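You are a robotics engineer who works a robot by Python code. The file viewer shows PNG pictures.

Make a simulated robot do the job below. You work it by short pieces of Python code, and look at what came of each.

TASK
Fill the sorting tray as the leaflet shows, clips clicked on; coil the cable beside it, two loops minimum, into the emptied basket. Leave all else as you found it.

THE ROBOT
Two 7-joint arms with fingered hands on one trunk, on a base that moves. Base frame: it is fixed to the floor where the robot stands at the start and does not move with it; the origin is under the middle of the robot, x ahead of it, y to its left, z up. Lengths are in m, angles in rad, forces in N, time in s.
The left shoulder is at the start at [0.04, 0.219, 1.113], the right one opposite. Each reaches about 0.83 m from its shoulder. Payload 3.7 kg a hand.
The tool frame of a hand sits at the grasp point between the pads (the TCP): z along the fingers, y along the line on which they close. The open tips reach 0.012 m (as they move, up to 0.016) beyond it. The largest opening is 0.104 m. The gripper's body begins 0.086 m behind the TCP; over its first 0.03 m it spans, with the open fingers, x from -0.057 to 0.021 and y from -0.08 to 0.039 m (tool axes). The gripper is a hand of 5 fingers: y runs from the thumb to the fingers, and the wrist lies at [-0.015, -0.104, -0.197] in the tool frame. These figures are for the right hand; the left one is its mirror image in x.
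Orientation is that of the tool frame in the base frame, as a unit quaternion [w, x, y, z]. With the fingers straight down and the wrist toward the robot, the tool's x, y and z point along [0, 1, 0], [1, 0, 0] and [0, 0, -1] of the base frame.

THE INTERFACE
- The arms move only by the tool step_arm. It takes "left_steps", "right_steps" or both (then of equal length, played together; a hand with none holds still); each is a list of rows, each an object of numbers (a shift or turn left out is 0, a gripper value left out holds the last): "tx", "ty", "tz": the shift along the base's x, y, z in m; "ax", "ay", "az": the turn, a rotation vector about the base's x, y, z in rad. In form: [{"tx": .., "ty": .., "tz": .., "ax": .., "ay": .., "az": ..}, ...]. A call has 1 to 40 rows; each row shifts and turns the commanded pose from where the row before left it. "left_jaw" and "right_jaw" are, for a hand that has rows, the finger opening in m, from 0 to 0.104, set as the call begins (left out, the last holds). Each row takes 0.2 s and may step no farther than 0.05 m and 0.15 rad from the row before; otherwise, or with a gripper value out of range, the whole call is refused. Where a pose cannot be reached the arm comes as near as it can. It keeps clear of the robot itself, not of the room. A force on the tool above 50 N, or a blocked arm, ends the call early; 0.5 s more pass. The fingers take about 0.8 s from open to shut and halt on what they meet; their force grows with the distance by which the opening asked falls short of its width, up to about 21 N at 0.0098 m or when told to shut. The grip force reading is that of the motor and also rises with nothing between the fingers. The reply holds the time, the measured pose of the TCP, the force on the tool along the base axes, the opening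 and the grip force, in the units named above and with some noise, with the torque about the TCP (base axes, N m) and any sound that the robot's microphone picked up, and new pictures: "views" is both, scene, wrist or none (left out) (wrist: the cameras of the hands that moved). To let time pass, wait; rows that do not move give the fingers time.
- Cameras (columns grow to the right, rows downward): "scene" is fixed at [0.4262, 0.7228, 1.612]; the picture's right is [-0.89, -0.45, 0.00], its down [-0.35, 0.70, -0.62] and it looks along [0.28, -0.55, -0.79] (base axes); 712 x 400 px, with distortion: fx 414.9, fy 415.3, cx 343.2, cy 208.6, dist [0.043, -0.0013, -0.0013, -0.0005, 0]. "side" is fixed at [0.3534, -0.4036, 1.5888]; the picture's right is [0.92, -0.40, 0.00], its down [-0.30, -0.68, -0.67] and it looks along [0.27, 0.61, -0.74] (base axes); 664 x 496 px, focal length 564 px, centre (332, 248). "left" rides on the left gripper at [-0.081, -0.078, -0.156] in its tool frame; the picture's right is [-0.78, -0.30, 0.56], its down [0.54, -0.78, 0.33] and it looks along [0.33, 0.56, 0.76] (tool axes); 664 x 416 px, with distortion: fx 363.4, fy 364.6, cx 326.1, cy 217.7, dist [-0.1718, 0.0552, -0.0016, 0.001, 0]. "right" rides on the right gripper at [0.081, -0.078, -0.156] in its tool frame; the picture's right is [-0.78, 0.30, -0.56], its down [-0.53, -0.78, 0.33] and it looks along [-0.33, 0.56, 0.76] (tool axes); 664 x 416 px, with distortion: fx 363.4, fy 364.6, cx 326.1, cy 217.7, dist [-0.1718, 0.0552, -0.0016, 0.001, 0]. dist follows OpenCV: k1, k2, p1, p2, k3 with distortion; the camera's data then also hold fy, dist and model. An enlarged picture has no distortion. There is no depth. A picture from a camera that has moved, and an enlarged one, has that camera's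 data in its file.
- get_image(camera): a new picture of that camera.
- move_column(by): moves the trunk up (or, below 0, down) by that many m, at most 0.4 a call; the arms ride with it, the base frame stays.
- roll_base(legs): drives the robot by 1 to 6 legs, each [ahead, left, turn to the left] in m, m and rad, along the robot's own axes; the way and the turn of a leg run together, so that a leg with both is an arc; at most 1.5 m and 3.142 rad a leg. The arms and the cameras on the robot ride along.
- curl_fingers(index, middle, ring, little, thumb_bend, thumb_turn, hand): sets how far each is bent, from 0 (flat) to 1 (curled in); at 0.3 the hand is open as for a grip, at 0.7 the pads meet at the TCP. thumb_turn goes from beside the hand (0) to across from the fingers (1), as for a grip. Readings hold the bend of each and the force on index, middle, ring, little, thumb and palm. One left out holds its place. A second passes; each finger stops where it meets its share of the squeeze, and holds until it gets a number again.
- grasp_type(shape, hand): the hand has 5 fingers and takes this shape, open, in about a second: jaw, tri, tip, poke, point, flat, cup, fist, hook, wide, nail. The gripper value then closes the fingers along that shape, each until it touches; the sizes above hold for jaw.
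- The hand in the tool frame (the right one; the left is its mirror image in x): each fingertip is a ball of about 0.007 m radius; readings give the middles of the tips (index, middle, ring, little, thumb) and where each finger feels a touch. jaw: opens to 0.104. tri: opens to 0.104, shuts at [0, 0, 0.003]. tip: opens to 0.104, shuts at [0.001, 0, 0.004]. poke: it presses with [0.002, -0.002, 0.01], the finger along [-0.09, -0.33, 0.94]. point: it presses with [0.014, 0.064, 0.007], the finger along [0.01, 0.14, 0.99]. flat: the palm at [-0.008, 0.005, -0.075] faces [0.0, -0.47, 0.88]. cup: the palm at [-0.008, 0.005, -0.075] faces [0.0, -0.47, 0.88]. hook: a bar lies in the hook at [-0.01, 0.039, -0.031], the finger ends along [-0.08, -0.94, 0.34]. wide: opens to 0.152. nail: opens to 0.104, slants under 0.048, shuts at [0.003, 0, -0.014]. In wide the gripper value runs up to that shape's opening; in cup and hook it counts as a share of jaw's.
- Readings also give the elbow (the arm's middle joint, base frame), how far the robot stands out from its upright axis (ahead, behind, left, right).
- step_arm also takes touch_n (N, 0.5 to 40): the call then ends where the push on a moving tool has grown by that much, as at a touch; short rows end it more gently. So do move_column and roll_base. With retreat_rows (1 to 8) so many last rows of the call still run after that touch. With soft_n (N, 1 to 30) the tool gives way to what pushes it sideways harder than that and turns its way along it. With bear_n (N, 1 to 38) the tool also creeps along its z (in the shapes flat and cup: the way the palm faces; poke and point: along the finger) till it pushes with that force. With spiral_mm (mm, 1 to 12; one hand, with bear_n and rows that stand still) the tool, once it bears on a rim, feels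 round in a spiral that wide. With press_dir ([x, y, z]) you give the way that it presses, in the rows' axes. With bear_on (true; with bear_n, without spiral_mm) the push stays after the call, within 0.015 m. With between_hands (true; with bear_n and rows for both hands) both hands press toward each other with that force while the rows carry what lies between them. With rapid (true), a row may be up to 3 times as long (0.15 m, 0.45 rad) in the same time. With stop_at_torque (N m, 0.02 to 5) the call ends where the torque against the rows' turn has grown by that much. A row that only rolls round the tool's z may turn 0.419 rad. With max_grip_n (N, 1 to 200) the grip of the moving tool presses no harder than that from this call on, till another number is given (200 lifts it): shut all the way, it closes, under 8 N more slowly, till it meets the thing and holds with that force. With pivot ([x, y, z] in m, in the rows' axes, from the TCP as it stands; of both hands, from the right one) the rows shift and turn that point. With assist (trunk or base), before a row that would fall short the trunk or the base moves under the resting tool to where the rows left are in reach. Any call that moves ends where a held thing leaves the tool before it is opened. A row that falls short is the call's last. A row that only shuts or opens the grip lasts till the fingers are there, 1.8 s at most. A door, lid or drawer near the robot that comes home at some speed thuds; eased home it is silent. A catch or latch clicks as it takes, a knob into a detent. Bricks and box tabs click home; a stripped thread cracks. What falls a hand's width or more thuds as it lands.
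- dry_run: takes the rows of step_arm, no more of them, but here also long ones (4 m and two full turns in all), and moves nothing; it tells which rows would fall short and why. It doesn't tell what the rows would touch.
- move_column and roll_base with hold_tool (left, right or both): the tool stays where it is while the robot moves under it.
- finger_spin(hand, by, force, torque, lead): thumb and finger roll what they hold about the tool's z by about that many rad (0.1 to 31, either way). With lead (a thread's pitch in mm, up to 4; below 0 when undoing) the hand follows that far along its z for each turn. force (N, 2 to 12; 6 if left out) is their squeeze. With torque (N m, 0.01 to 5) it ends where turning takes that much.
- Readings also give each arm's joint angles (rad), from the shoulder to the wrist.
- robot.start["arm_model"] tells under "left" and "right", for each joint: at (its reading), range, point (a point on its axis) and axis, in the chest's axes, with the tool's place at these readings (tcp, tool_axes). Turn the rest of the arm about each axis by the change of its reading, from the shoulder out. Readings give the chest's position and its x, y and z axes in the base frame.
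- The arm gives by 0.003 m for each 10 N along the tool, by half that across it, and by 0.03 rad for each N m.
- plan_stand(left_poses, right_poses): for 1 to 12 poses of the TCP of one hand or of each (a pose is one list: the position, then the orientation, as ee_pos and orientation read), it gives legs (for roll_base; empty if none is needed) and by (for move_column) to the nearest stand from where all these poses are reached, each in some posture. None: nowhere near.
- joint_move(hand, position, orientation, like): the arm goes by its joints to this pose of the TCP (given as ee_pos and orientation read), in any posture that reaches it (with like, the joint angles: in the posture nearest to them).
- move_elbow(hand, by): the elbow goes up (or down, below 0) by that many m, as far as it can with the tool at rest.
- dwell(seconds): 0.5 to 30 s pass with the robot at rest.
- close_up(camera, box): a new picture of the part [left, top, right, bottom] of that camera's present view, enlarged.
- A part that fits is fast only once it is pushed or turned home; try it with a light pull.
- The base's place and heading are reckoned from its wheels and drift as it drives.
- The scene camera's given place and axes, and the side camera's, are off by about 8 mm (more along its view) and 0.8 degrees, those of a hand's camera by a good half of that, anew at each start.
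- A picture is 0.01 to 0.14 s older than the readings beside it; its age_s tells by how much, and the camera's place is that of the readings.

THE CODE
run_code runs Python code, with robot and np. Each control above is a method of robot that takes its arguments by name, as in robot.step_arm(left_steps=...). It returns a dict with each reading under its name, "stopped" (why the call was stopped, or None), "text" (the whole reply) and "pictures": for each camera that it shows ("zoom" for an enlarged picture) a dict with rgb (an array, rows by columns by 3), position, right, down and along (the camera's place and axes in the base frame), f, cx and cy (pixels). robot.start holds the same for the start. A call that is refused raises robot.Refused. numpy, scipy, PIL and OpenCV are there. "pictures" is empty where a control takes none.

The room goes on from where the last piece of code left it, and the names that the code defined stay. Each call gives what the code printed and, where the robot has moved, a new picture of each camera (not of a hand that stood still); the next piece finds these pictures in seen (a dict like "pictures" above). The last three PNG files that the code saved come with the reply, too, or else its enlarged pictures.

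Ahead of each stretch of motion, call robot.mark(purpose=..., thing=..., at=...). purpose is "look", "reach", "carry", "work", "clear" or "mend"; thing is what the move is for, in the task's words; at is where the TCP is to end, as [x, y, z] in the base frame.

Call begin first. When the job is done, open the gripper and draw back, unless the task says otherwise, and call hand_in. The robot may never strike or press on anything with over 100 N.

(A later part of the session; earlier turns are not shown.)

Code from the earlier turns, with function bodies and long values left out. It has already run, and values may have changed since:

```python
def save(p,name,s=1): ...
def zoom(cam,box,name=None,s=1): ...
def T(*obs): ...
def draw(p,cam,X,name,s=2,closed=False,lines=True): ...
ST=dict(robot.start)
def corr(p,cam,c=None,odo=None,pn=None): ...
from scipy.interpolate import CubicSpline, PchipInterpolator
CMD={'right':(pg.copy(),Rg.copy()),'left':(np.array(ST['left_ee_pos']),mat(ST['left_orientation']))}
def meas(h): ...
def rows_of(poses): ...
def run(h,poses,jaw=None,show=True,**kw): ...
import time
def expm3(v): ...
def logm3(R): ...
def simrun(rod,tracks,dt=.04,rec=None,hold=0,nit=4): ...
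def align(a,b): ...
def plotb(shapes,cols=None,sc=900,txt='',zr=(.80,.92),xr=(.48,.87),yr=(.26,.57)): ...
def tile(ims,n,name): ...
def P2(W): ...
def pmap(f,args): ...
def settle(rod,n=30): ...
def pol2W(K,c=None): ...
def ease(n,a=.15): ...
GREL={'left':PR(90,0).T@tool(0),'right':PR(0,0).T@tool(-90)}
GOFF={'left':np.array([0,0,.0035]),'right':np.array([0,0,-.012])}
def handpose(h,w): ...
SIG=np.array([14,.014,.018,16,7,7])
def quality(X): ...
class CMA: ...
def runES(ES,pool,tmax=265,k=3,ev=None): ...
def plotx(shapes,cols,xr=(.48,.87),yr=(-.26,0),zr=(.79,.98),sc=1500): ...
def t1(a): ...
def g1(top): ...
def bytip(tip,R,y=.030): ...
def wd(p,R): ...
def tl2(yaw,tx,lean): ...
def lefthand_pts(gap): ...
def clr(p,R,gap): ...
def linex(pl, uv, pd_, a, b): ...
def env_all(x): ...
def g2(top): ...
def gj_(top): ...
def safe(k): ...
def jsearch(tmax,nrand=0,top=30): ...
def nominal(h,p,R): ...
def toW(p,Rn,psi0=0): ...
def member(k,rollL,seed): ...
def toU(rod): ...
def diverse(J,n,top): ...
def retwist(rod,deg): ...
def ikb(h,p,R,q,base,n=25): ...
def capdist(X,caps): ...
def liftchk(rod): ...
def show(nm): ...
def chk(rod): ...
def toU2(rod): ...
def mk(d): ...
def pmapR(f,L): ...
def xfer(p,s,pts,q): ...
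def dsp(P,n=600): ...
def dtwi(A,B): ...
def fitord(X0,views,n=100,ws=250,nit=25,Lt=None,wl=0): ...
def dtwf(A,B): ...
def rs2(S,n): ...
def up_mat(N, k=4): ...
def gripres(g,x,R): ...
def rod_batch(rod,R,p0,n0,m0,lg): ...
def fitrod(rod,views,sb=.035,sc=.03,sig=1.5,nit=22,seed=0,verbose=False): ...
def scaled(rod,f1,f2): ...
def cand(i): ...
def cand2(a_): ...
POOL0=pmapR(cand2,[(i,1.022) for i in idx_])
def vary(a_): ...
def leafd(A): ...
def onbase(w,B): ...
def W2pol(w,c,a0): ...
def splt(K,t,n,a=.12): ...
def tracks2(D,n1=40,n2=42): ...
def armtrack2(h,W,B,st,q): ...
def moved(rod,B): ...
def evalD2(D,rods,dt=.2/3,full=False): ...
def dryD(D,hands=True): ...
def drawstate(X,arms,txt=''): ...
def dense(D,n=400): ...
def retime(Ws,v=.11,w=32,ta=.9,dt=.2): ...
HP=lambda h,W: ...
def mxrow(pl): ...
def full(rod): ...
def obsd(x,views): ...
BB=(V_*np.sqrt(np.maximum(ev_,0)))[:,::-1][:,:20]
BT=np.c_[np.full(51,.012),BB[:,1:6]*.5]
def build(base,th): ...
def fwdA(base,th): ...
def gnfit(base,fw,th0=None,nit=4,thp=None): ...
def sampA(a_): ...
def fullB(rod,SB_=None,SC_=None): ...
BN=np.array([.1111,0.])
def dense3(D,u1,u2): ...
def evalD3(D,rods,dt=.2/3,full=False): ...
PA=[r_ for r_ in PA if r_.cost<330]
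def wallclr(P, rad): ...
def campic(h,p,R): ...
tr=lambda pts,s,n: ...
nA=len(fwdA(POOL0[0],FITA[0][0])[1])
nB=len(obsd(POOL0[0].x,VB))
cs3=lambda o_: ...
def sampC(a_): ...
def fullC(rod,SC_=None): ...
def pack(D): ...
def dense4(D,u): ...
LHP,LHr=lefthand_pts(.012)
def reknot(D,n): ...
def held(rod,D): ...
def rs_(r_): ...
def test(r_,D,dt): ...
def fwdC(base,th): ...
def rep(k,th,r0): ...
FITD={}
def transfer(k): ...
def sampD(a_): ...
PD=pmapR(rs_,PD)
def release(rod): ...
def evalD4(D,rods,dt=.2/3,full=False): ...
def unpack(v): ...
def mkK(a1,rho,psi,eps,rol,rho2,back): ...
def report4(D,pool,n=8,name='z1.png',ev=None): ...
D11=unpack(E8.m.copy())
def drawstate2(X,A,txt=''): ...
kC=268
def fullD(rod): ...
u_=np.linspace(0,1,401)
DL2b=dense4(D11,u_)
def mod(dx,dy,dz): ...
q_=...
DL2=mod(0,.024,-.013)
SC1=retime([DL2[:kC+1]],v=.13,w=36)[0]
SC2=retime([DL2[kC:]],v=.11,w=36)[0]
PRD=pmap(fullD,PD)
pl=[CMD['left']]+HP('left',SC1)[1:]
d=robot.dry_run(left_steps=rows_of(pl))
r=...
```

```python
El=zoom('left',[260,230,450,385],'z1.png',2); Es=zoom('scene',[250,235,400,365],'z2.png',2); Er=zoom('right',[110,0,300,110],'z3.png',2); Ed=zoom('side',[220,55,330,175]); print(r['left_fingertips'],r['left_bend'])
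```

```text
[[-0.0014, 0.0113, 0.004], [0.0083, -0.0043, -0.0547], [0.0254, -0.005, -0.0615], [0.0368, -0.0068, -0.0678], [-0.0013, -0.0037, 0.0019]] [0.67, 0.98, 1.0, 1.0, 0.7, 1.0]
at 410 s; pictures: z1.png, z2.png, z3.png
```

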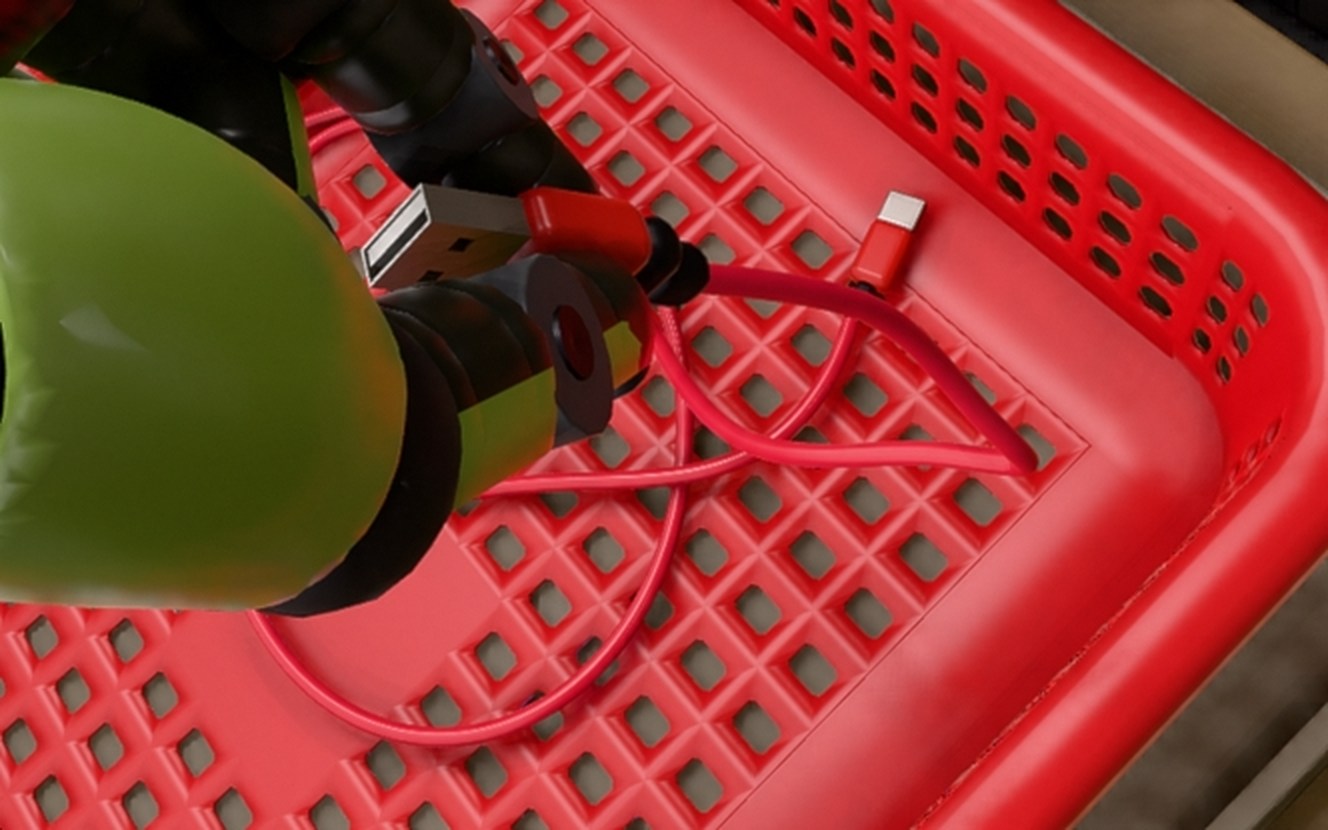

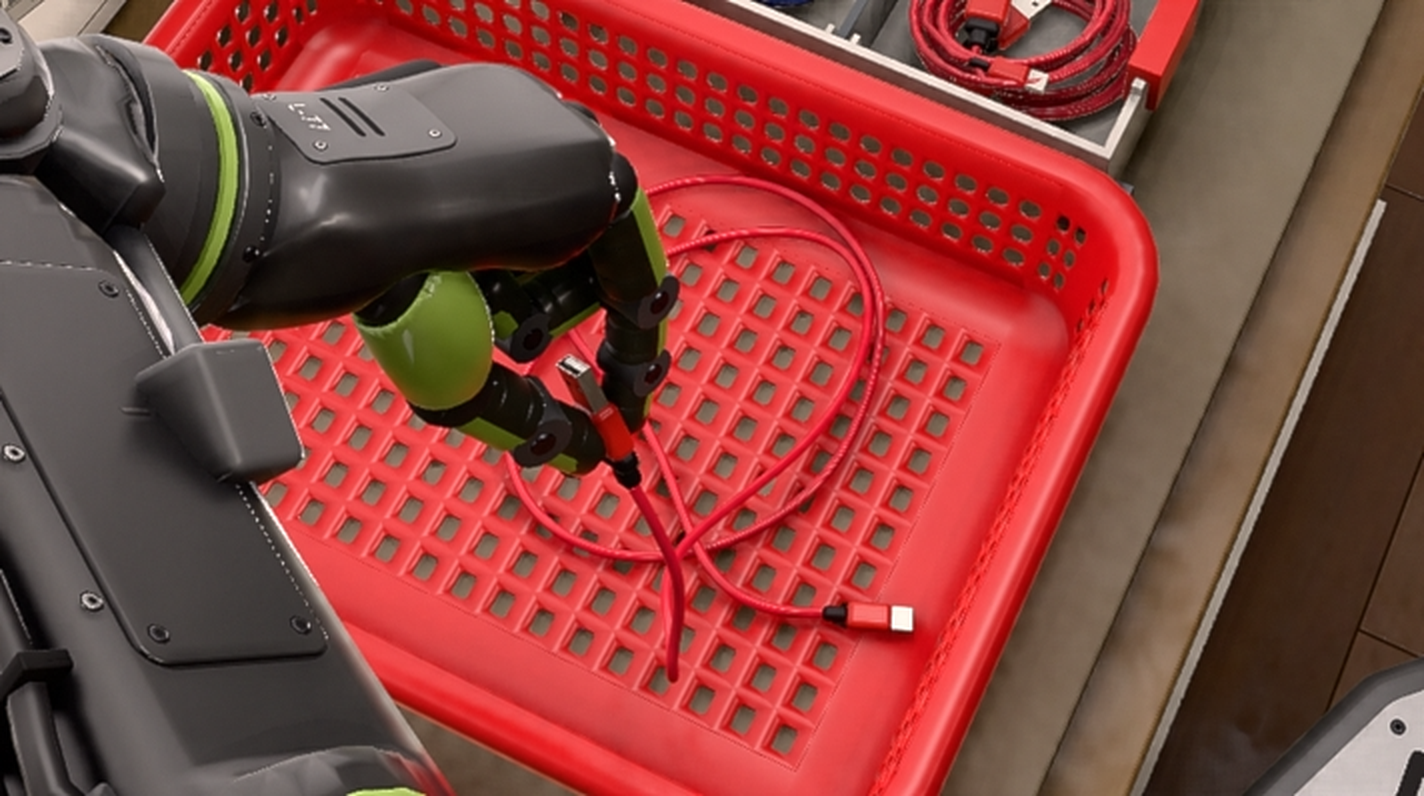

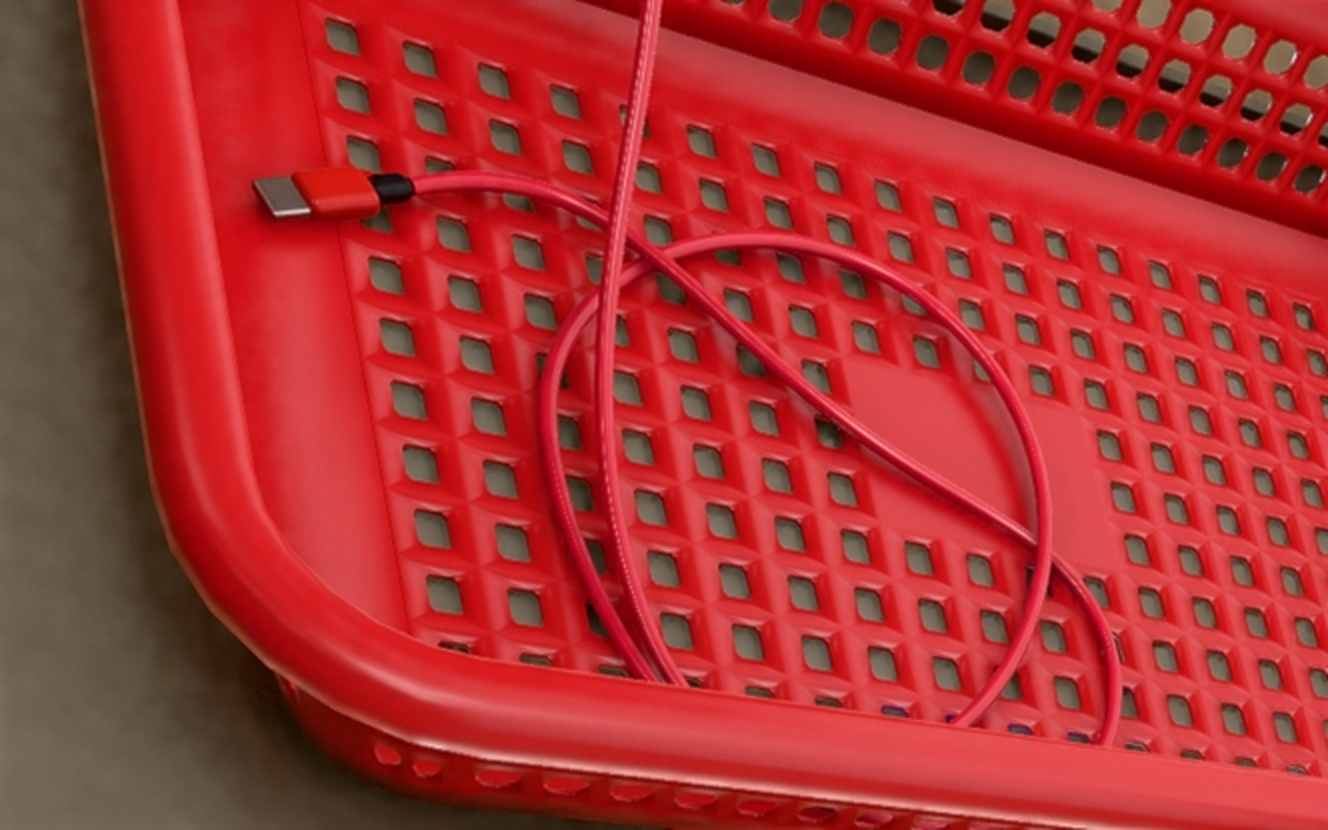

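```python
pL_,RL_=meas('left'); tipE=T(('left',El,2,395,237),('scene',Es,2,572,366)); exE=T(('left',El,2,708,278),('scene',Es,2,634,487)); kE=T(('left',El,2,1028,462),('scene',Es,2,673,678))
print(tipE,exE,kE); tt_=RL_.T@(tipE[0]-pL_); ee_=RL_.T@(exE[0]-pL_); print('tool',tt_,ee_,np.linalg.norm(tt_-ee_),'swivel',np.degrees(np.arctan2(-(tt_-ee_)[2],(tt_-ee_)[0])))
g_=PD[0].grips['L']; print('model: tip/exit in tool',GREL['left'].T@(g_['R'].T@(PD[0].x[-1]-g_['pos']))+GOFF['left'],GREL['left'].T@(g_['R'].T@(PD[0].x[-2]-g_['pos']))+GOFF['left'])
save(Ed,'z1.png',1.5); Ep=zoom('scene',[290,280,335,325],'z2.png',1.5); draw(Es,'scene',[p[0] for p in PRD[::3]],'z3.png')
```

```text
(array([0.6167, 0.4855, 1.0142]), [3.9244124135334125e-05, 3.924412413518599e-05]) (array([0.5942, 0.4958, 0.9819]), [0.0002221983631876241, 0.00022219836318751397]) (array([0.5743, 0.5157, 0.9153]), [0.00012629512012497953, 0.00012629512012497305])
tool [ 0.0045  0.0052 -0.0164] [-0.0097  0.0015  0.0216] 0.040716819586670845 swivel 69.62115801742549
model: tip/exit in tool [ 0.0195  0.0067 -0.0017] [-0.0191  0.0051  0.0087]
at 410 s; pictures: z1.png, z2.png, z3.png
```

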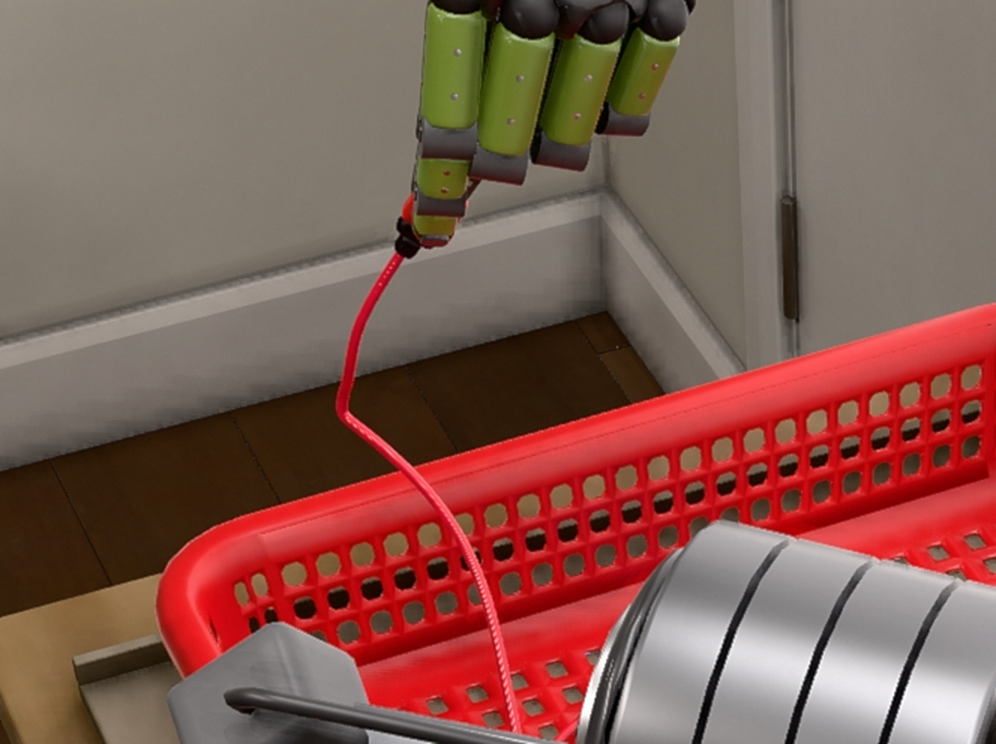

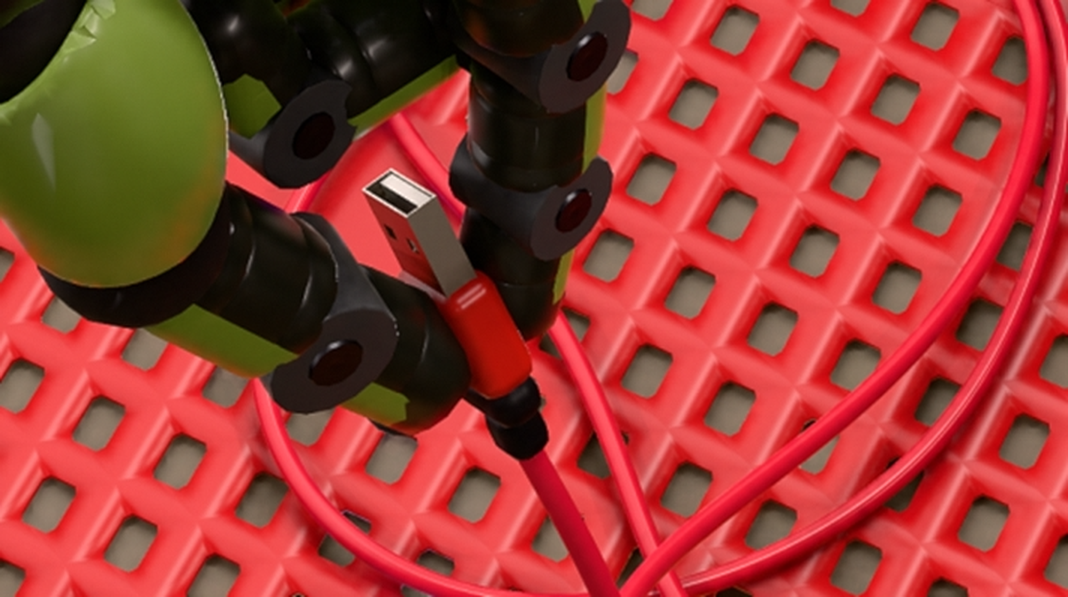

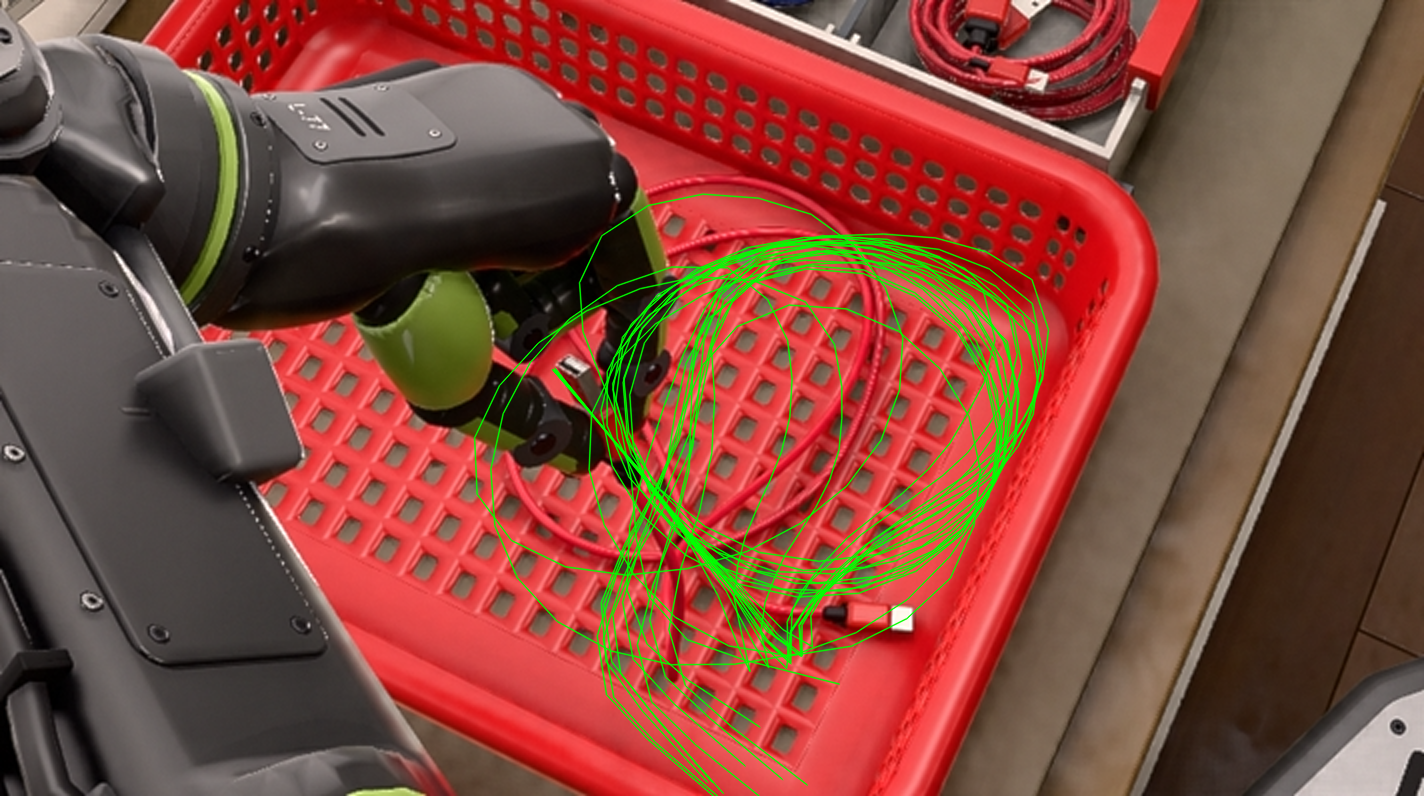

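```python
qEs,qEr,qEl,qEd=corr(Es,'scene'),corr(Er,'right'),corr(El,'left'),corr(Ed,'side')
VE=[(qEr,tr([(413,186),(460,179),(520,184),(580,205),(635,240),(700,297),(770,360),(850,425),(930,478),(1010,527),(1070,575),(1103,635),(1112,690),(1105,740)],2,9),(0,145)),
 (qEr,tr([(652,678),(605,610),(570,540),(551,460),(549,390),(570,330),(610,287),(670,255),(740,240),(810,246),(880,272),(950,320),(1005,390),(1036,460),(1045,530),(1033,600),(1005,670),(958,724)],2,14),(55,55)),
 (qEr,tr([(680,682),(650,630),(622,550),(608,460),(604,360),(612,270),(628,160),(645,60),(650,5)],2,6),(135,0)),
 (qEs,tr([(650,190),(700,180),(750,182),(800,200),(845,235),(872,280),(880,330),(872,385),(852,435),(820,483),(770,521),(710,546),(650,556),(600,551),(555,530),(522,495),(510,460)],2,14),(30,75)),
 (qEs,tr([(668,253),(710,240),(760,231),(810,236),(848,256),(868,295),(866,345),(845,395),(810,440),(760,483),(710,523),(680,552),(668,590),(670,640),(673,678)],2,12),(118,10)),
 (qEl,tr([(660,340),(685,390),(730,432),(790,452),(860,455),(940,453),(1000,460),(1028,462),(990,420),(940,365),(885,315),(820,293),(760,283),(708,278)],2,10),(150,0)),
 (qEd,tr([(515,730),(500,650),(480,575),(450,520),(410,470),(365,430),(343,412),(350,360),(365,310),(385,275),(400,255)],1.5,10),(140,0))]
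tipSE=T(('scene',Es,2,912,618),('right',Er,2,262,197))[0]; print(tipSE)
SC1d=SC1.copy(); SC2d=SC2.copy(); NP=54
def swivel_to(rod,tipT,exT):
    g=rod.grips['L']; t=GREL['left']@(tipT-exT); t/=np.linalg.norm(t); rv=logm3(align(g['Rl'][:,2],t)); loc=GREL['left']@(exT+g['a']*(tipT-exT)/np.linalg.norm(tipT-exT)-GOFF['left']); return rv,loc
rob=lambda z:np.sign(z)*np.sqrt(2*4*(np.sqrt(1+z*z/4)-1))
def build(base,th):
    r_=base.clone(); d=np.stack([BB@th[:20],BB@th[20:40],BT@th[40:46]],1); r_.O0=r_.O0+d; r_.Oh=r_.Oh+d; p=th[46:]
    r_.K=r_.K*np.exp(p[0]*.2)*[1,1,np.exp(p[1]*.35)]; r_.K[[0,-1]]*=np.exp(p[5]*.4); r_.gj*=np.exp(p[1]*.35); r_.Lg*=np.exp(p[0]*.2/3); r_.ky=r_.ky*np.exp(p[2]*.35); r_.mu=.9*np.exp(np.clip(p[3]*.45,-1,1)); r_.hard=np.clip(r_.hard*np.exp(p[4]*.9),.005,.7)
    if len(p)>7: r_.ty=12*np.exp(p[7]*.8)
    settle(r_,22); return r_
def toE(r_):
    g=r_.grips['L']; rv,loc=swivel_to(r_,tt_,ee_); Rl0,l0=g['Rl'].copy(),g['loc'].copy(); PP=P2(SC1d); n=len(PP)
    for k in range(1,n):
        u=np.clip((k/(n-1)-.55)/.4,0,1); g['Rl']=expm3(rv*u)@Rl0; g['loc']=l0+(loc-l0)*u; simrun(r_,{'L':PP[k-1:k+1]},dt=.2/3)
    settle(r_,12); return r_
def fwdE(base,th):
    r_,o_=fwdC(base,th); toE(r_); return r_,np.r_[o_*.8,rob(np.r_[obsd(r_.x,VE),(r_.x[0]-tipSE)*500]/4)]
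nC=len(fwdC(POOL0[13],np.r_[FITD[13][0],2])[1]); cs4=lambda o_:(round((o_[:nA]**2).sum()),round((o_[nA:nA+nB]**2).sum()),round((o_[nA+nB:nC]**2).sum()),round((o_[nC:]**2).sum()))
t0=time.time(); g=np.random.default_rng(3); RS=[]
def rnd():
    k=int(g.choice([13,23,11,0,13])); th=np.r_[FITD[k][0],g.uniform(-2,2.5)]; th[46]+=g.normal()*.8; th[47]+=g.normal()*1.-.4; th[48]+=g.uniform(-2.2,.6); th[49]=g.uniform(-1.4,1.5); th[50]+=g.uniform(-3,.5); th[52]=g.uniform(-2,1); return k,th
while time.time()-t0<255:
    ar=[rnd() for i in range(10)]; RS+=[(o_,k,th) for o_,(k,th) in zip(pmap(lambda a_:fwdE(POOL0[a_[0]],a_[1])[1],ar),ar)]
def desc(k,th):
    b_=POOL0[k]; p=th[46:]; return 'k%d Lg %.3f gj %.2f ky %.1f mu %.2f hard %.2f ty %.1f dm %.1f'%(k,b_.Lg*np.exp(p[0]*.2/3),b_.gj*np.exp(p[1]*.35),b_.ky*np.exp(p[2]*.35),.9*np.exp(np.clip(p[3]*.45,-1,1)),np.clip(b_.hard*np.exp(p[4]*.9),.005,.7),12*np.exp(p[7]*.8),p[6])
print(len(RS))
for key_ in (lambda a_:(a_[0]**2).sum(),lambda a_:(a_[0][nC:]**2).sum()):
    for o_,k,th in sorted(RS,key=key_)[:10]: print(cs4(o_),desc(k,th))
    print()
```

```text
[0.5352 0.4327 0.8146]
500
(51, 25, 88, 129) k13 Lg 0.116 gj 1.02 ky 12.4 mu 0.51 hard 0.11 ty 18.8 dm -0.7
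(43, 15, 33, 214) k13 Lg 0.117 gj 1.21 ky 16.4 mu 0.73 hard 0.35 ty 12.7 dm -1.0
(42, 25, 132, 153) k13 Lg 0.121 gj 1.31 ky 12.2 mu 1.02 hard 0.33 ty 15.0 dm 0.9
(59, 25, 138, 149) k13 Lg 0.117 gj 1.59 ky 15.7 mu 0.99 hard 0.23 ty 12.4 dm 1.0
(103, 31, 124, 125) k13 Lg 0.126 gj 1.52 ky 12.6 mu 1.20 hard 0.27 ty 26.1 dm 0.2
(75, 21, 150, 142) k13 Lg 0.131 gj 0.90 ky 7.8 mu 0.82 hard 0.19 ty 19.6 dm -0.2
(42, 28, 148, 170) k13 Lg 0.124 gj 0.92 ky 7.1 mu 0.77 hard 0.41 ty 39.8 dm -0.4
(39, 38, 126, 198) k13 Lg 0.118 gj 0.99 ky 11.7 mu 0.62 hard 0.09 ty 27.0 dm -1.6
(46, 5, 89, 288) k13 Lg 0.123 gj 1.24 ky 8.4 mu 0.51 hard 0.28 ty 20.3 dm -0.6
(141, 35, 127, 131) k13 Lg 0.131 gj 1.46 ky 8.9 mu 1.38 hard 0.27 ty 12.5 dm -0.7

(103, 31, 124, 125) k13 Lg 0.126 gj 1.52 ky 12.6 mu 1.20 hard 0.27 ty 26.1 dm 0.2
(51, 25, 88, 129) k13 Lg 0.116 gj 1.02 ky 12.4 mu 0.51 hard 0.11 ty 18.8 dm -0.7
(141, 35, 127, 131) k13 Lg 0.131 gj 1.46 ky 8.9 mu 1.38 hard 0.27 ty 12.5 dm -0.7
(98, 35, 171, 137) k13 Lg 0.126 gj 1.93 ky 7.5 mu 1.05 hard 0.29 ty 9.3 dm -0.8
(75, 21, 150, 142) k13 Lg 0.131 gj 0.90 ky 7.8 mu 0.82 hard 0.19 ty 19.6 dm -0.2
(59, 25, 138, 149) k13 Lg 0.117 gj 1.59 ky 15.7 mu 0.99 hard 0.23 ty 12.4 dm 1.0
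(42, 25, 132, 153) k13 Lg 0.121 gj 1.31 ky 12.2 mu 1.02 hard 0.33 ty 15.0 dm 0.9
(55, 113, 142, 157) k13 Lg 0.123 gj 1.49 ky 7.9 mu 1.41 hard 0.33 ty 46.1 dm -1.4
(83, 17, 185, 166) k0 Lg 0.103 gj 1.36 ky 11.3 mu 0.49 hard 0.70 ty 4.7 dm -1.0
(42, 28, 148, 170) k13 Lg 0.124 gj 0.92 ky 7.1 mu 0.77 hard 0.41 ty 39.8 dm -0.4
at 410 s; pictures: none, as the robot has not moved
```

```python
TOP=sorted(RS,key=lambda a_:(a_[0]**2).sum()); FITE=[]; t0=time.time()
def refine(k,th,nit):
    thp=np.zeros(NP); thp[46:]=th[46:]*.6; th,r0,H=gnfit(POOL0[k],fwdE,th,nit=nit,thp=thp); FITE.append((k,th,H,r0)); print(cs4(r0),round((th[:46]**2).sum()),desc(k,th),round(time.time()-t0))
for o_,k,th in TOP[:2]: refine(k,th,4)
```

```text
(37, 12, 43, 81) 34 k13 Lg 0.117 gj 0.98 ky 12.8 mu 0.50 hard 0.10 ty 18.7 dm -0.7 118
(49, 5, 18, 144) 38 k13 Lg 0.119 gj 1.05 ky 17.1 mu 0.72 hard 0.27 ty 12.6 dm -1.0 245
at 410 s; pictures: none, as the robot has not moved
```

```python
t0=time.time()
for o_,k,th in (TOP[2],TOP[5]): refine(k,th,4)
RE=[fwdE(POOL0[k],th)[0] for k,th,H,r0 in FITE]
draw(Es,'scene',[r_.x for r_ in RE],'z1.png'); draw(Er,'right',[r_.x[:46] for r_ in RE],'z2.png')
```

```text
(39, 9, 77, 107) 31 k13 Lg 0.119 gj 1.20 ky 11.2 mu 0.67 hard 0.27 ty 14.8 dm 0.8 119
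(53, 8, 58, 80) 31 k13 Lg 0.127 gj 0.82 ky 8.4 mu 0.64 hard 0.25 ty 19.0 dm -0.3 240
at 410 s; pictures: z1.png, z2.png
```

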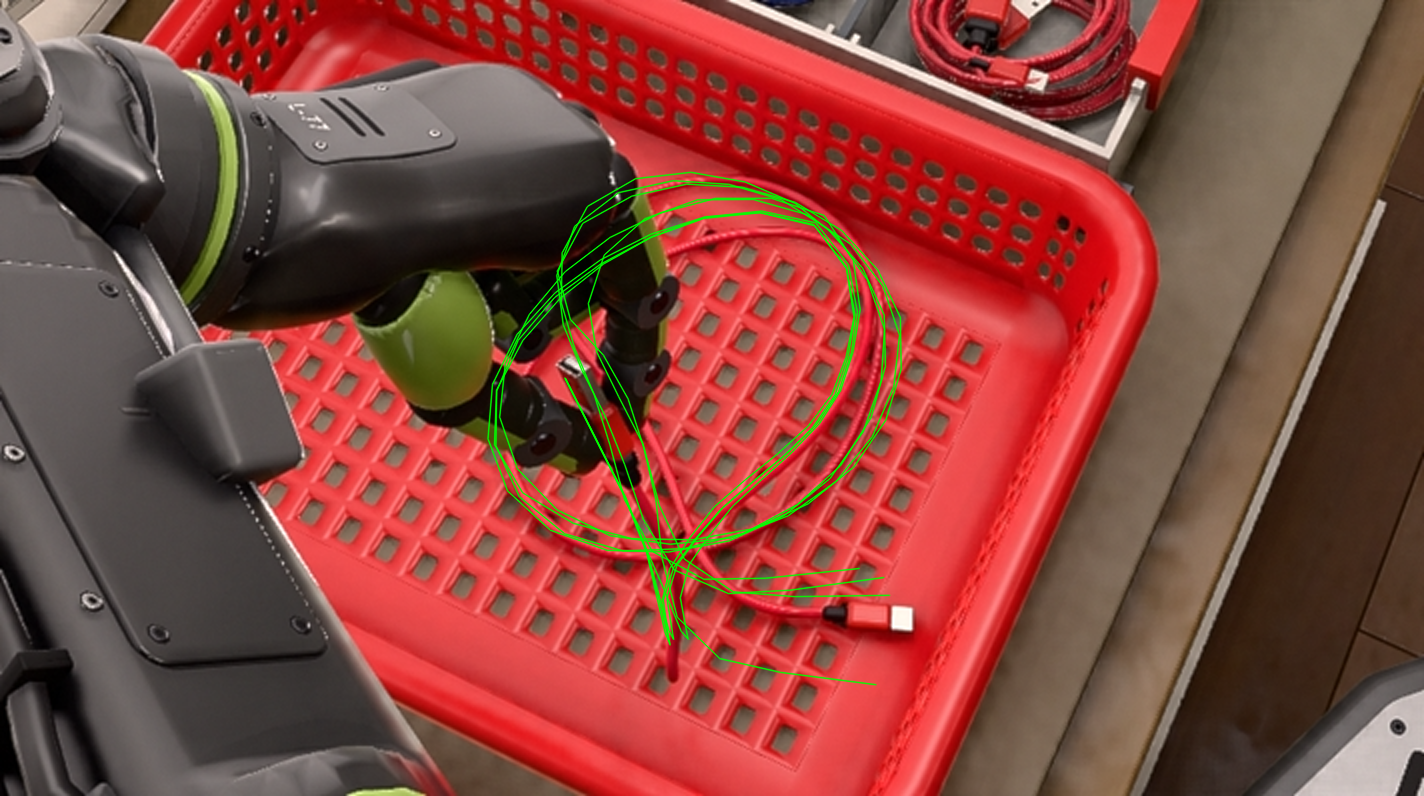

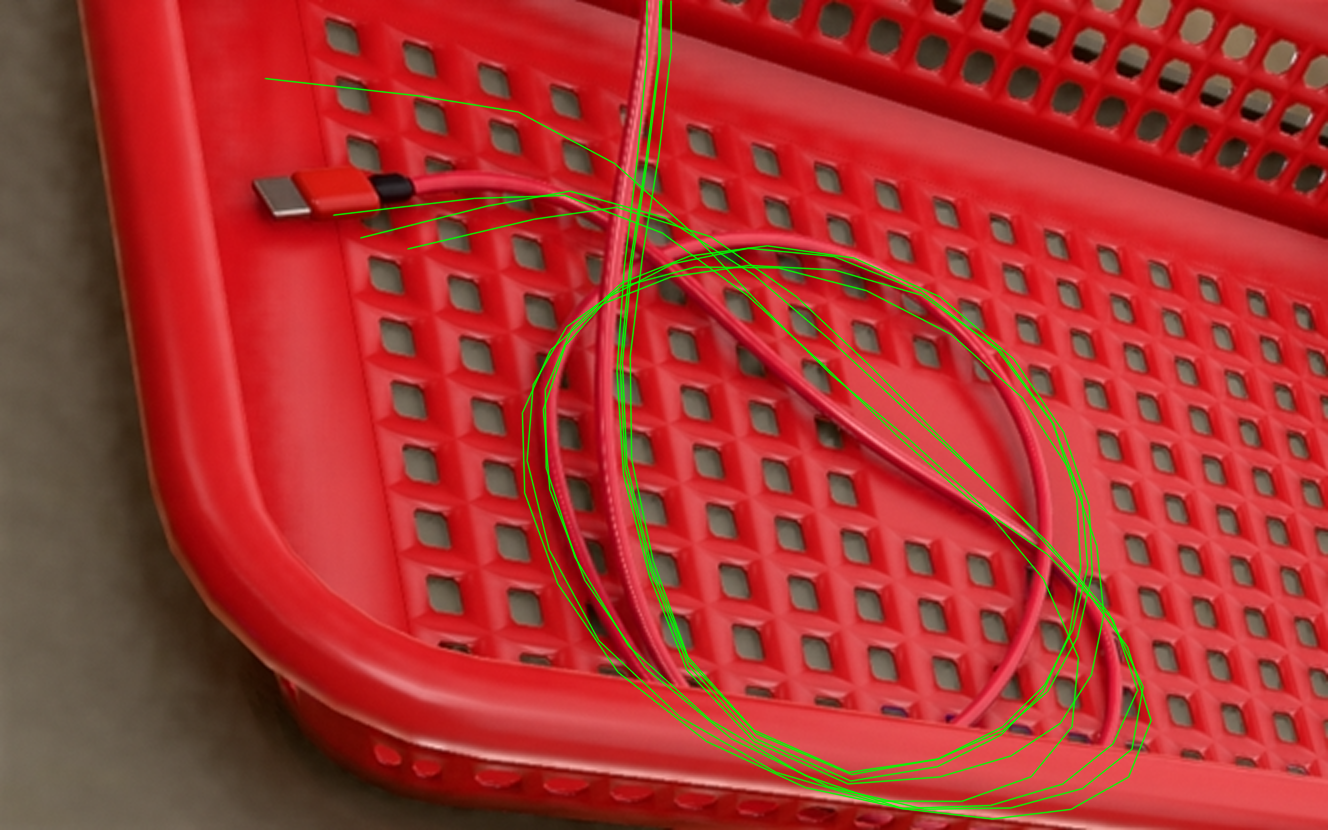

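```python
def sampE(a_):
    i,s=a_; k,th,H,_=FITE[i]; g=np.random.default_rng(s); t=th+np.linalg.solve(np.linalg.cholesky(H).T,g.normal(size=NP))*.9*(s%16>0); r_,o_=fwdE(POOL0[k],t); r_.th=(i,t); r_.cost=(o_**2).sum(); return r_
SE=pmapR(sampE,[(i,16*i+s) for i in range(4) for s in range(16)]); PE=[]
for i in range(4): PE+=sorted([r_ for r_ in SE if r_.th[0]==i],key=lambda r_:r_.cost)[:8]
def swm(r_): g=r_.grips['L']; return 3*logm3(r_.R[g['i']]@(g['R']@g['Rl']).T)@g['R'][:,1]
print([round(r_.cost) for r_ in PE]); print(np.round([swm(r_) for r_ in PE],4)); print('earlier moments',np.round([swm(POOL0[13]),swm(PD[0]),swm(PA[-8])],4))
for i,r_ in enumerate(PE):
    g=np.random.default_rng(i); r_.mu*=np.exp(g.uniform(-.2,.1)); r_.ky*=np.exp(g.uniform(-.05,.25)); r_.grips['L']['swivel']=max(abs(swm(r_)),(.003,.006,.012,.025)[i%4])
wE=SC1d[-1].copy(); QE=np.array(ST['left_joint angles']); cE=np.array([.645,.395]); print(W2pol(wE,cE,-240))
def unpack(v):
    K=v.reshape(-1,6)*SIG; K[:,4]=np.clip(K[:,4],-42,20); K[:,5]=np.clip(K[:,5],-35,38); K[:,1]=np.abs(K[:,1]); K[-1,2]=np.clip(K[-1,2],.828,.856); K[:-1,2]=np.maximum(K[:-1,2],.835); return dict(L2=K)
def dense5(D,u):
    K2=np.vstack([W2pol(wE,cE,-240),D['L2']]); return pol2W(PchipInterpolator(np.linspace(0,1,len(K2)),K2)(u),cE)
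def evalD5(D,rods,dt=.2/3,full=False):
    WL2=dense5(D,ease(24,.15)); AL2,pen=armtrack2('left',WL2,BN,3,QE); pen*=1.5; cl=0
    for w in WL2[6::2]:
        p,R=handpose('left',w); P_=p+LHP@R.T
        if P_[:,2].min()<.9: cl=max(cl,(.010-wallclr(P_,LHr)).max(),(.822-(P_[:,2]-LHr)).max())
    pen+=cl*25+np.abs(np.diff(WL2[:,:3],2,axis=0)).sum()*1.+np.abs(np.diff(WL2[:,3:],2,axis=0)).sum()*.002+(WL2[-1,2]-.828)*3
    Q=[]; outs=[]
    for rod in rods:
        rod=rod.clone(); o2=[rod.x.copy()]+simrun(rod,{'L':P2(WL2)},dt=dt,rec=1,hold=4); release(rod)
        b_=np.hypot(rod.O0[:,0],rod.O0[:,1]); c=max((b_[1:]+b_[:-1]).max()-1.4,0)*1.2
        for k,_,_,A in AL2:
            X=o2[k][:-7]; X=X[X[:,2]>.826]
            if len(X): c+=max(.012-(np.linalg.norm(X[:,None]-A[None,:,:3],axis=2)-A[:,3]).min(),0)*5
        Q.append(quality(rod.x)-c); outs.append((None,o2,rod.x.copy(),c))
    return (np.array(Q),pen,outs,AL2) if full else (np.array(Q),pen)
def mk5(a1,rho,z,psi,eps,rol,rho1,am):
    k0=W2pol(wE,cE,-240); k3=np.array([a1,rho,z,psi,eps,rol]); K=np.array([k0+(k3-k0)*f for f in (1/3,2/3,1)]); K[:2,1]+=np.array([.8,1])*(rho1-K[1,1]); K[:2,0]+=am; return dict(L2=K)
t0=time.time(); TR=[]; g=np.random.default_rng(1); sub=[PE[i] for i in (0,9,18,27)]
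while time.time()-t0<200:
    ar=[(g.uniform(-540,-380),g.uniform(.02,.07),g.uniform(.835,.856),g.uniform(-150,-70),g.uniform(-40,0),g.uniform(-20,30),g.uniform(.02,.08),g.uniform(-30,30)) for i in range(8)]
    TR+=[(q,p,a_) for (q,p),a_ in zip(pmap(lambda a_:evalD5(mk5(*a_),sub),ar),ar)]
TR.sort(key=lambda t:-(t[0].mean()-t[1]*.7)); print(len(TR))
for q,p,a_ in TR[:12]: print(np.round(q,1),round(p,2),np.round(a_,3).tolist())
report4(mk5(*TR[0][2]),PE,ev=evalD5)
```

```text
[173, 195, 214, 219, 220, 221, 248, 261, 216, 252, 258, 322, 335, 339, 345, 347, 217, 227, 233, 254, 261, 276, 280, 287, 199, 259, 270, 274, 286, 314, 329, 343]
[-0.0038 -0.0032 -0.005  -0.0036 -0.0038 -0.0051 -0.0042 -0.0038 -0.0027 -0.0029 -0.0026 -0.0016 -0.0018 -0.0027 -0.0017 -0.0015 -0.004  -0.0053 -0.0047
 -0.0045 -0.0032 -0.0042 -0.0042 -0.0047 -0.0045 -0.0026 -0.0051 -0.0052 -0.0044 -0.0042 -0.0041 -0.0059]
earlier moments [ 0.0113 -0.0044  0.0043]
[-248.8121    0.1031    0.9967  -21.7976  -16.8746   -3.4197]
256
[4.3 4.  4.3 4. ] 0.63 [-517.303, 0.05, 0.852, -134.51, -3.463, 28.596, 0.063, 22.322]
[3.7 3.9 3.7 3.8] 0.16 [-508.056, 0.04, 0.837, -104.751, -11.094, 14.382, 0.02, 28.948]
[4.2 3.1 3.6 4.1] 0.21 [-458.098, 0.059, 0.854, -123.772, -18.052, 27.657, 0.028, 19.813]
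[4.1 3.5 4.  3.9] 0.52 [-485.24, 0.067, 0.847, -77.99, -3.014, 25.007, 0.05, 4.997]
[3.8 3.8 3.8 3.9] 0.5 [-474.317, 0.046, 0.843, -111.285, -13.013, 19.639, 0.023, -7.097]
[3.9 2.8 3.4 3.8] 0.21 [-442.268, 0.039, 0.85, -145.626, -3.224, 22.73, 0.028, 8.463]
[3.9 3.1 3.9 3.9] 0.57 [-499.855, 0.067, 0.842, -105.123, -1.08, 13.545, 0.043, 15.183]
[4.  2.9 3.2 3.7] 0.23 [-480.516, 0.042, 0.855, -95.256, -11.562, 29.99, 0.034, 6.212]
[3.8 2.9 3.4 4. ] 0.36 [-442.594, 0.03, 0.842, -105.121, -31.254, 25.844, 0.023, 22.582]
[3.5 3.  3.3 3.5] 0.13 [-432.751, 0.055, 0.838, -148.089, -37.377, 28.223, 0.059, 26.814]
[4.  2.7 3.1 3.4] 0.12 [-418.405, 0.028, 0.839, -127.157, -15.629, 21.82, 0.033, 5.968]
[3.5 2.8 3.2 3.3] 0.14 [-465.117, 0.02, 0.849, -80.771, -5.654, 23.734, 0.032, 28.885]
Q [4.3 4.2 3.5 4.  4.3 4.1 3.9 3.8 2.9 4.  3.8 1.5 3.1 3.1 3.7 3.1 4.3 4.3 4.3 3.7 4.2 4.2 3.9 2.1 4.3 4.2 4.1 4.  4.2 4.2 4.1 3.8] mean 3.78 pen 0.63 c 0.05
[[-315.987, 0.081, 0.949, -59.369, -12.404, 7.252], [-405.484, 0.063, 0.9, -96.94, -7.934, 17.924], [-517.303, 0.05, 0.852, -134.51, -3.463, 28.596]]
at 410 s; pictures: z1.png
```

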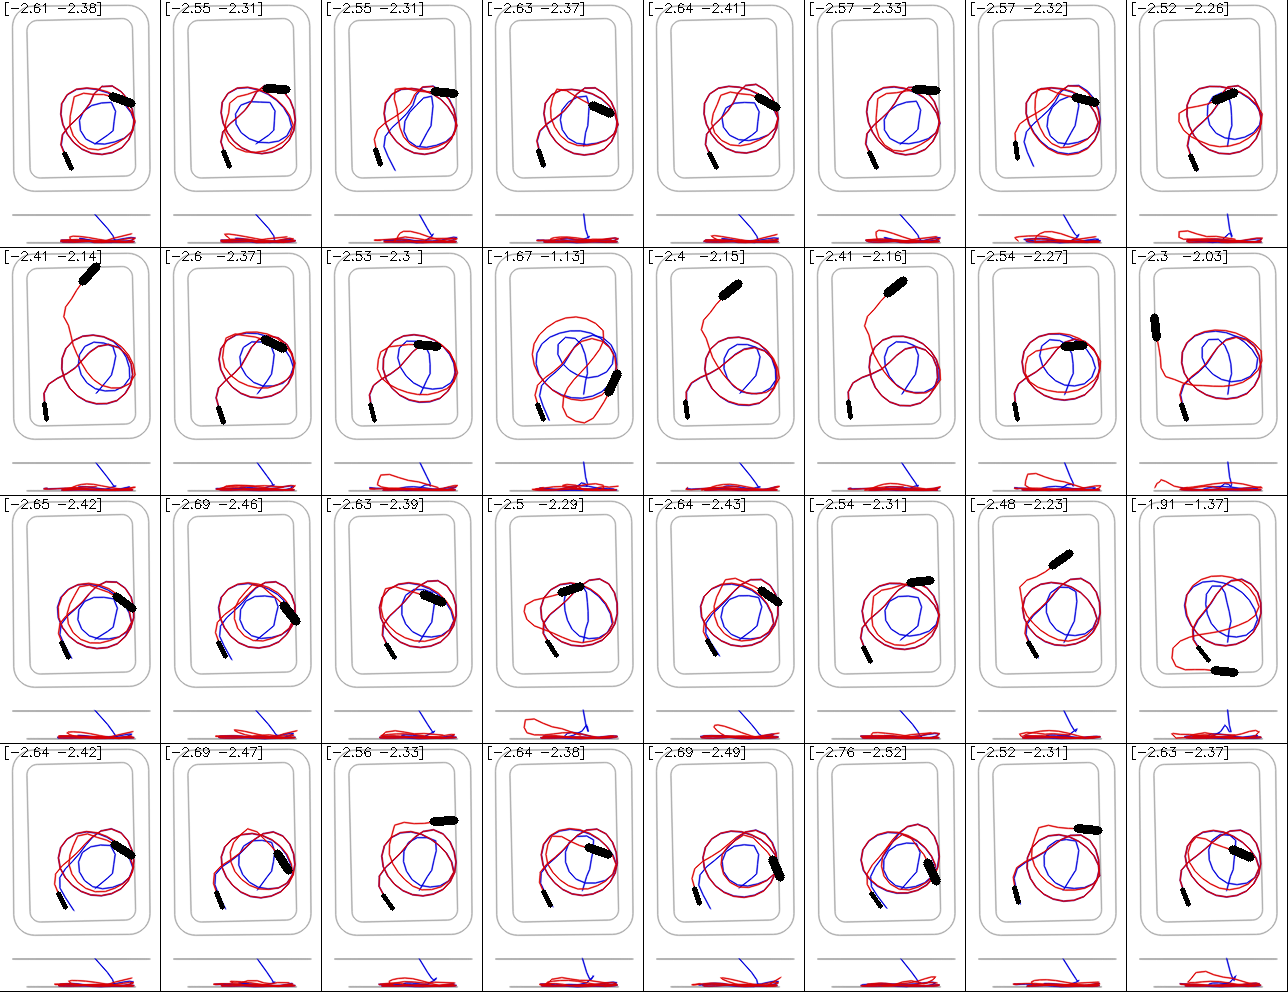

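```python
evalD5a=evalD5
def evalD5(D,rods,dt=.2/3,full=False):
    Q,pen,outs,AL2=evalD5a(D,rods,dt,True); Q=Q-np.array([np.linalg.norm(o_[1][-1][-4:,:2]-o_[2][-4:,:2],axis=1).mean()*3.5 for o_ in outs])
    return (Q,pen,outs,AL2) if full else (Q,pen)
def reknot5(D,n,extra=None):
    K=np.vstack([W2pol(wE,cE,-240),D['L2']]); K=PchipInterpolator(np.linspace(0,1,len(K)),K)(np.linspace(0,1,n+1))[1:]; return dict(L2=K if extra is None else np.vstack([K,extra]))
E9=CMA(pack(reknot5(mk5(*TR[1][2]),4)),sig=.9,lam=16); E10=CMA(pack(reknot5(mk5(-500,.05,.852,-130,-12,26,.05,20),3,[-440,.05,.836,-115,-25,15])),sig=.9,lam=16)
runES(E9,PE,tmax=280,k=4,ev=evalD5)
```

```text
20 [[2.74 2.56 2.77 2.53 2.98 3.21 3.37 3.44 3.11 2.91 3.14 2.33]
 [3.23 3.28 3.18 3.41 3.5  3.68 3.66 3.76 3.47 3.52 3.68 3.51]]
at 410 s; pictures: none, as the robot has not moved
```

```python
runES(E10,PE,tmax=280,k=4,ev=evalD5)
```

```text
19 [[2.47 3.11 2.78 2.75 2.45 2.59 2.33 2.42 2.83 3.16 2.83 3.05]
 [3.15 3.56 3.68 3.35 3.39 3.41 2.93 3.23 3.35 3.48 3.29 3.55]]
at 410 s; pictures: none, as the robot has not moved
```

```python
E9.sig=.7; runES(E9,PE,tmax=265,k=4,ev=evalD5); report4(unpack(E9.m.copy()),PE,ev=evalD5)
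```

```text
38 [[3.05 2.99 3.01 2.99 2.7  3.26 3.52 3.14 3.39 3.11 3.07 2.61]
 [3.58 3.6  3.55 3.5  3.6  3.59 3.72 3.63 3.59 3.54 3.7  3.64]]
Q [4.  4.1 3.9 3.9 4.1 4.1 3.9 4.  3.9 2.3 3.9 3.8 3.9 3.9 3.8 3.8 2.9 4.  4.1 4.1 2.9 4.1 3.3 4.1 4.2 4.1 4.1 3.9 4.1 4.1 3.1 3.9] mean 3.82 pen 0.24 c 0.0
[[-258.455, 0.044, 0.958, -22.991, -17.359, 5.747], [-350.261, 0.027, 0.9, -67.083, -7.714, 13.677], [-412.131, 0.029, 0.854, -96.965, -2.586, 12.497], [-493.066, 0.017, 0.83, -90.767, -8.969, 11.627]]
at 410 s; pictures: z1.png
```

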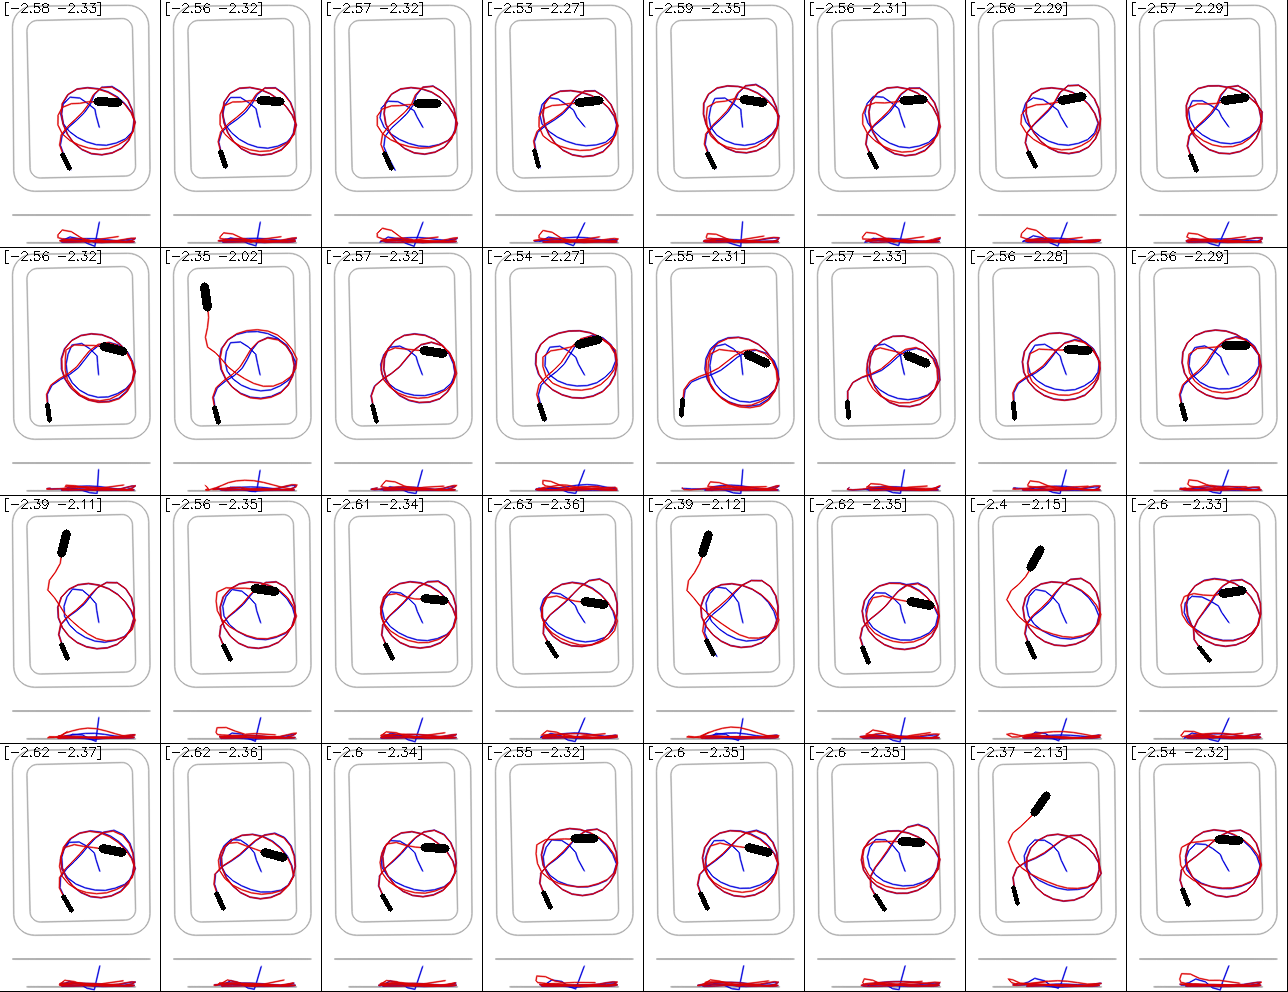

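```python
E10.sig=.7; runES(E10,PE,tmax=265,k=4,ev=evalD5); report4(unpack(E10.m.copy()),PE,ev=evalD5)
```

```text
37 [[3.09 3.11 3.4  3.26 3.21 2.8  3.06 3.47 3.22 3.03 3.   3.19]
 [3.38 3.55 3.67 3.63 3.54 3.3  3.33 3.72 3.42 3.55 3.45 3.57]]
Q [4.1 4.1 4.1 4.  4.1 4.1 4.1 3.9 3.  4.  3.9 3.7 3.8 2.6 3.7 3.5 4.2 4.2 4.2 4.1 4.2 4.1 4.1 4.1 4.2 4.1 4.1 4.1 4.1 4.2 4.  4.1] mean 3.96 pen 0.43 c 0.01
[[-276.178, 0.036, 0.942, -50.696, -14.395, 19.592], [-400.393, 0.04, 0.891, -107.353, -3.473, 28.681], [-504.696, 0.061, 0.877, -81.141, -1.252, 31.85], [-464.333, 0.038, 0.836, -135.621, -20.93, 23.853]]
at 410 s; pictures: z1.png
```

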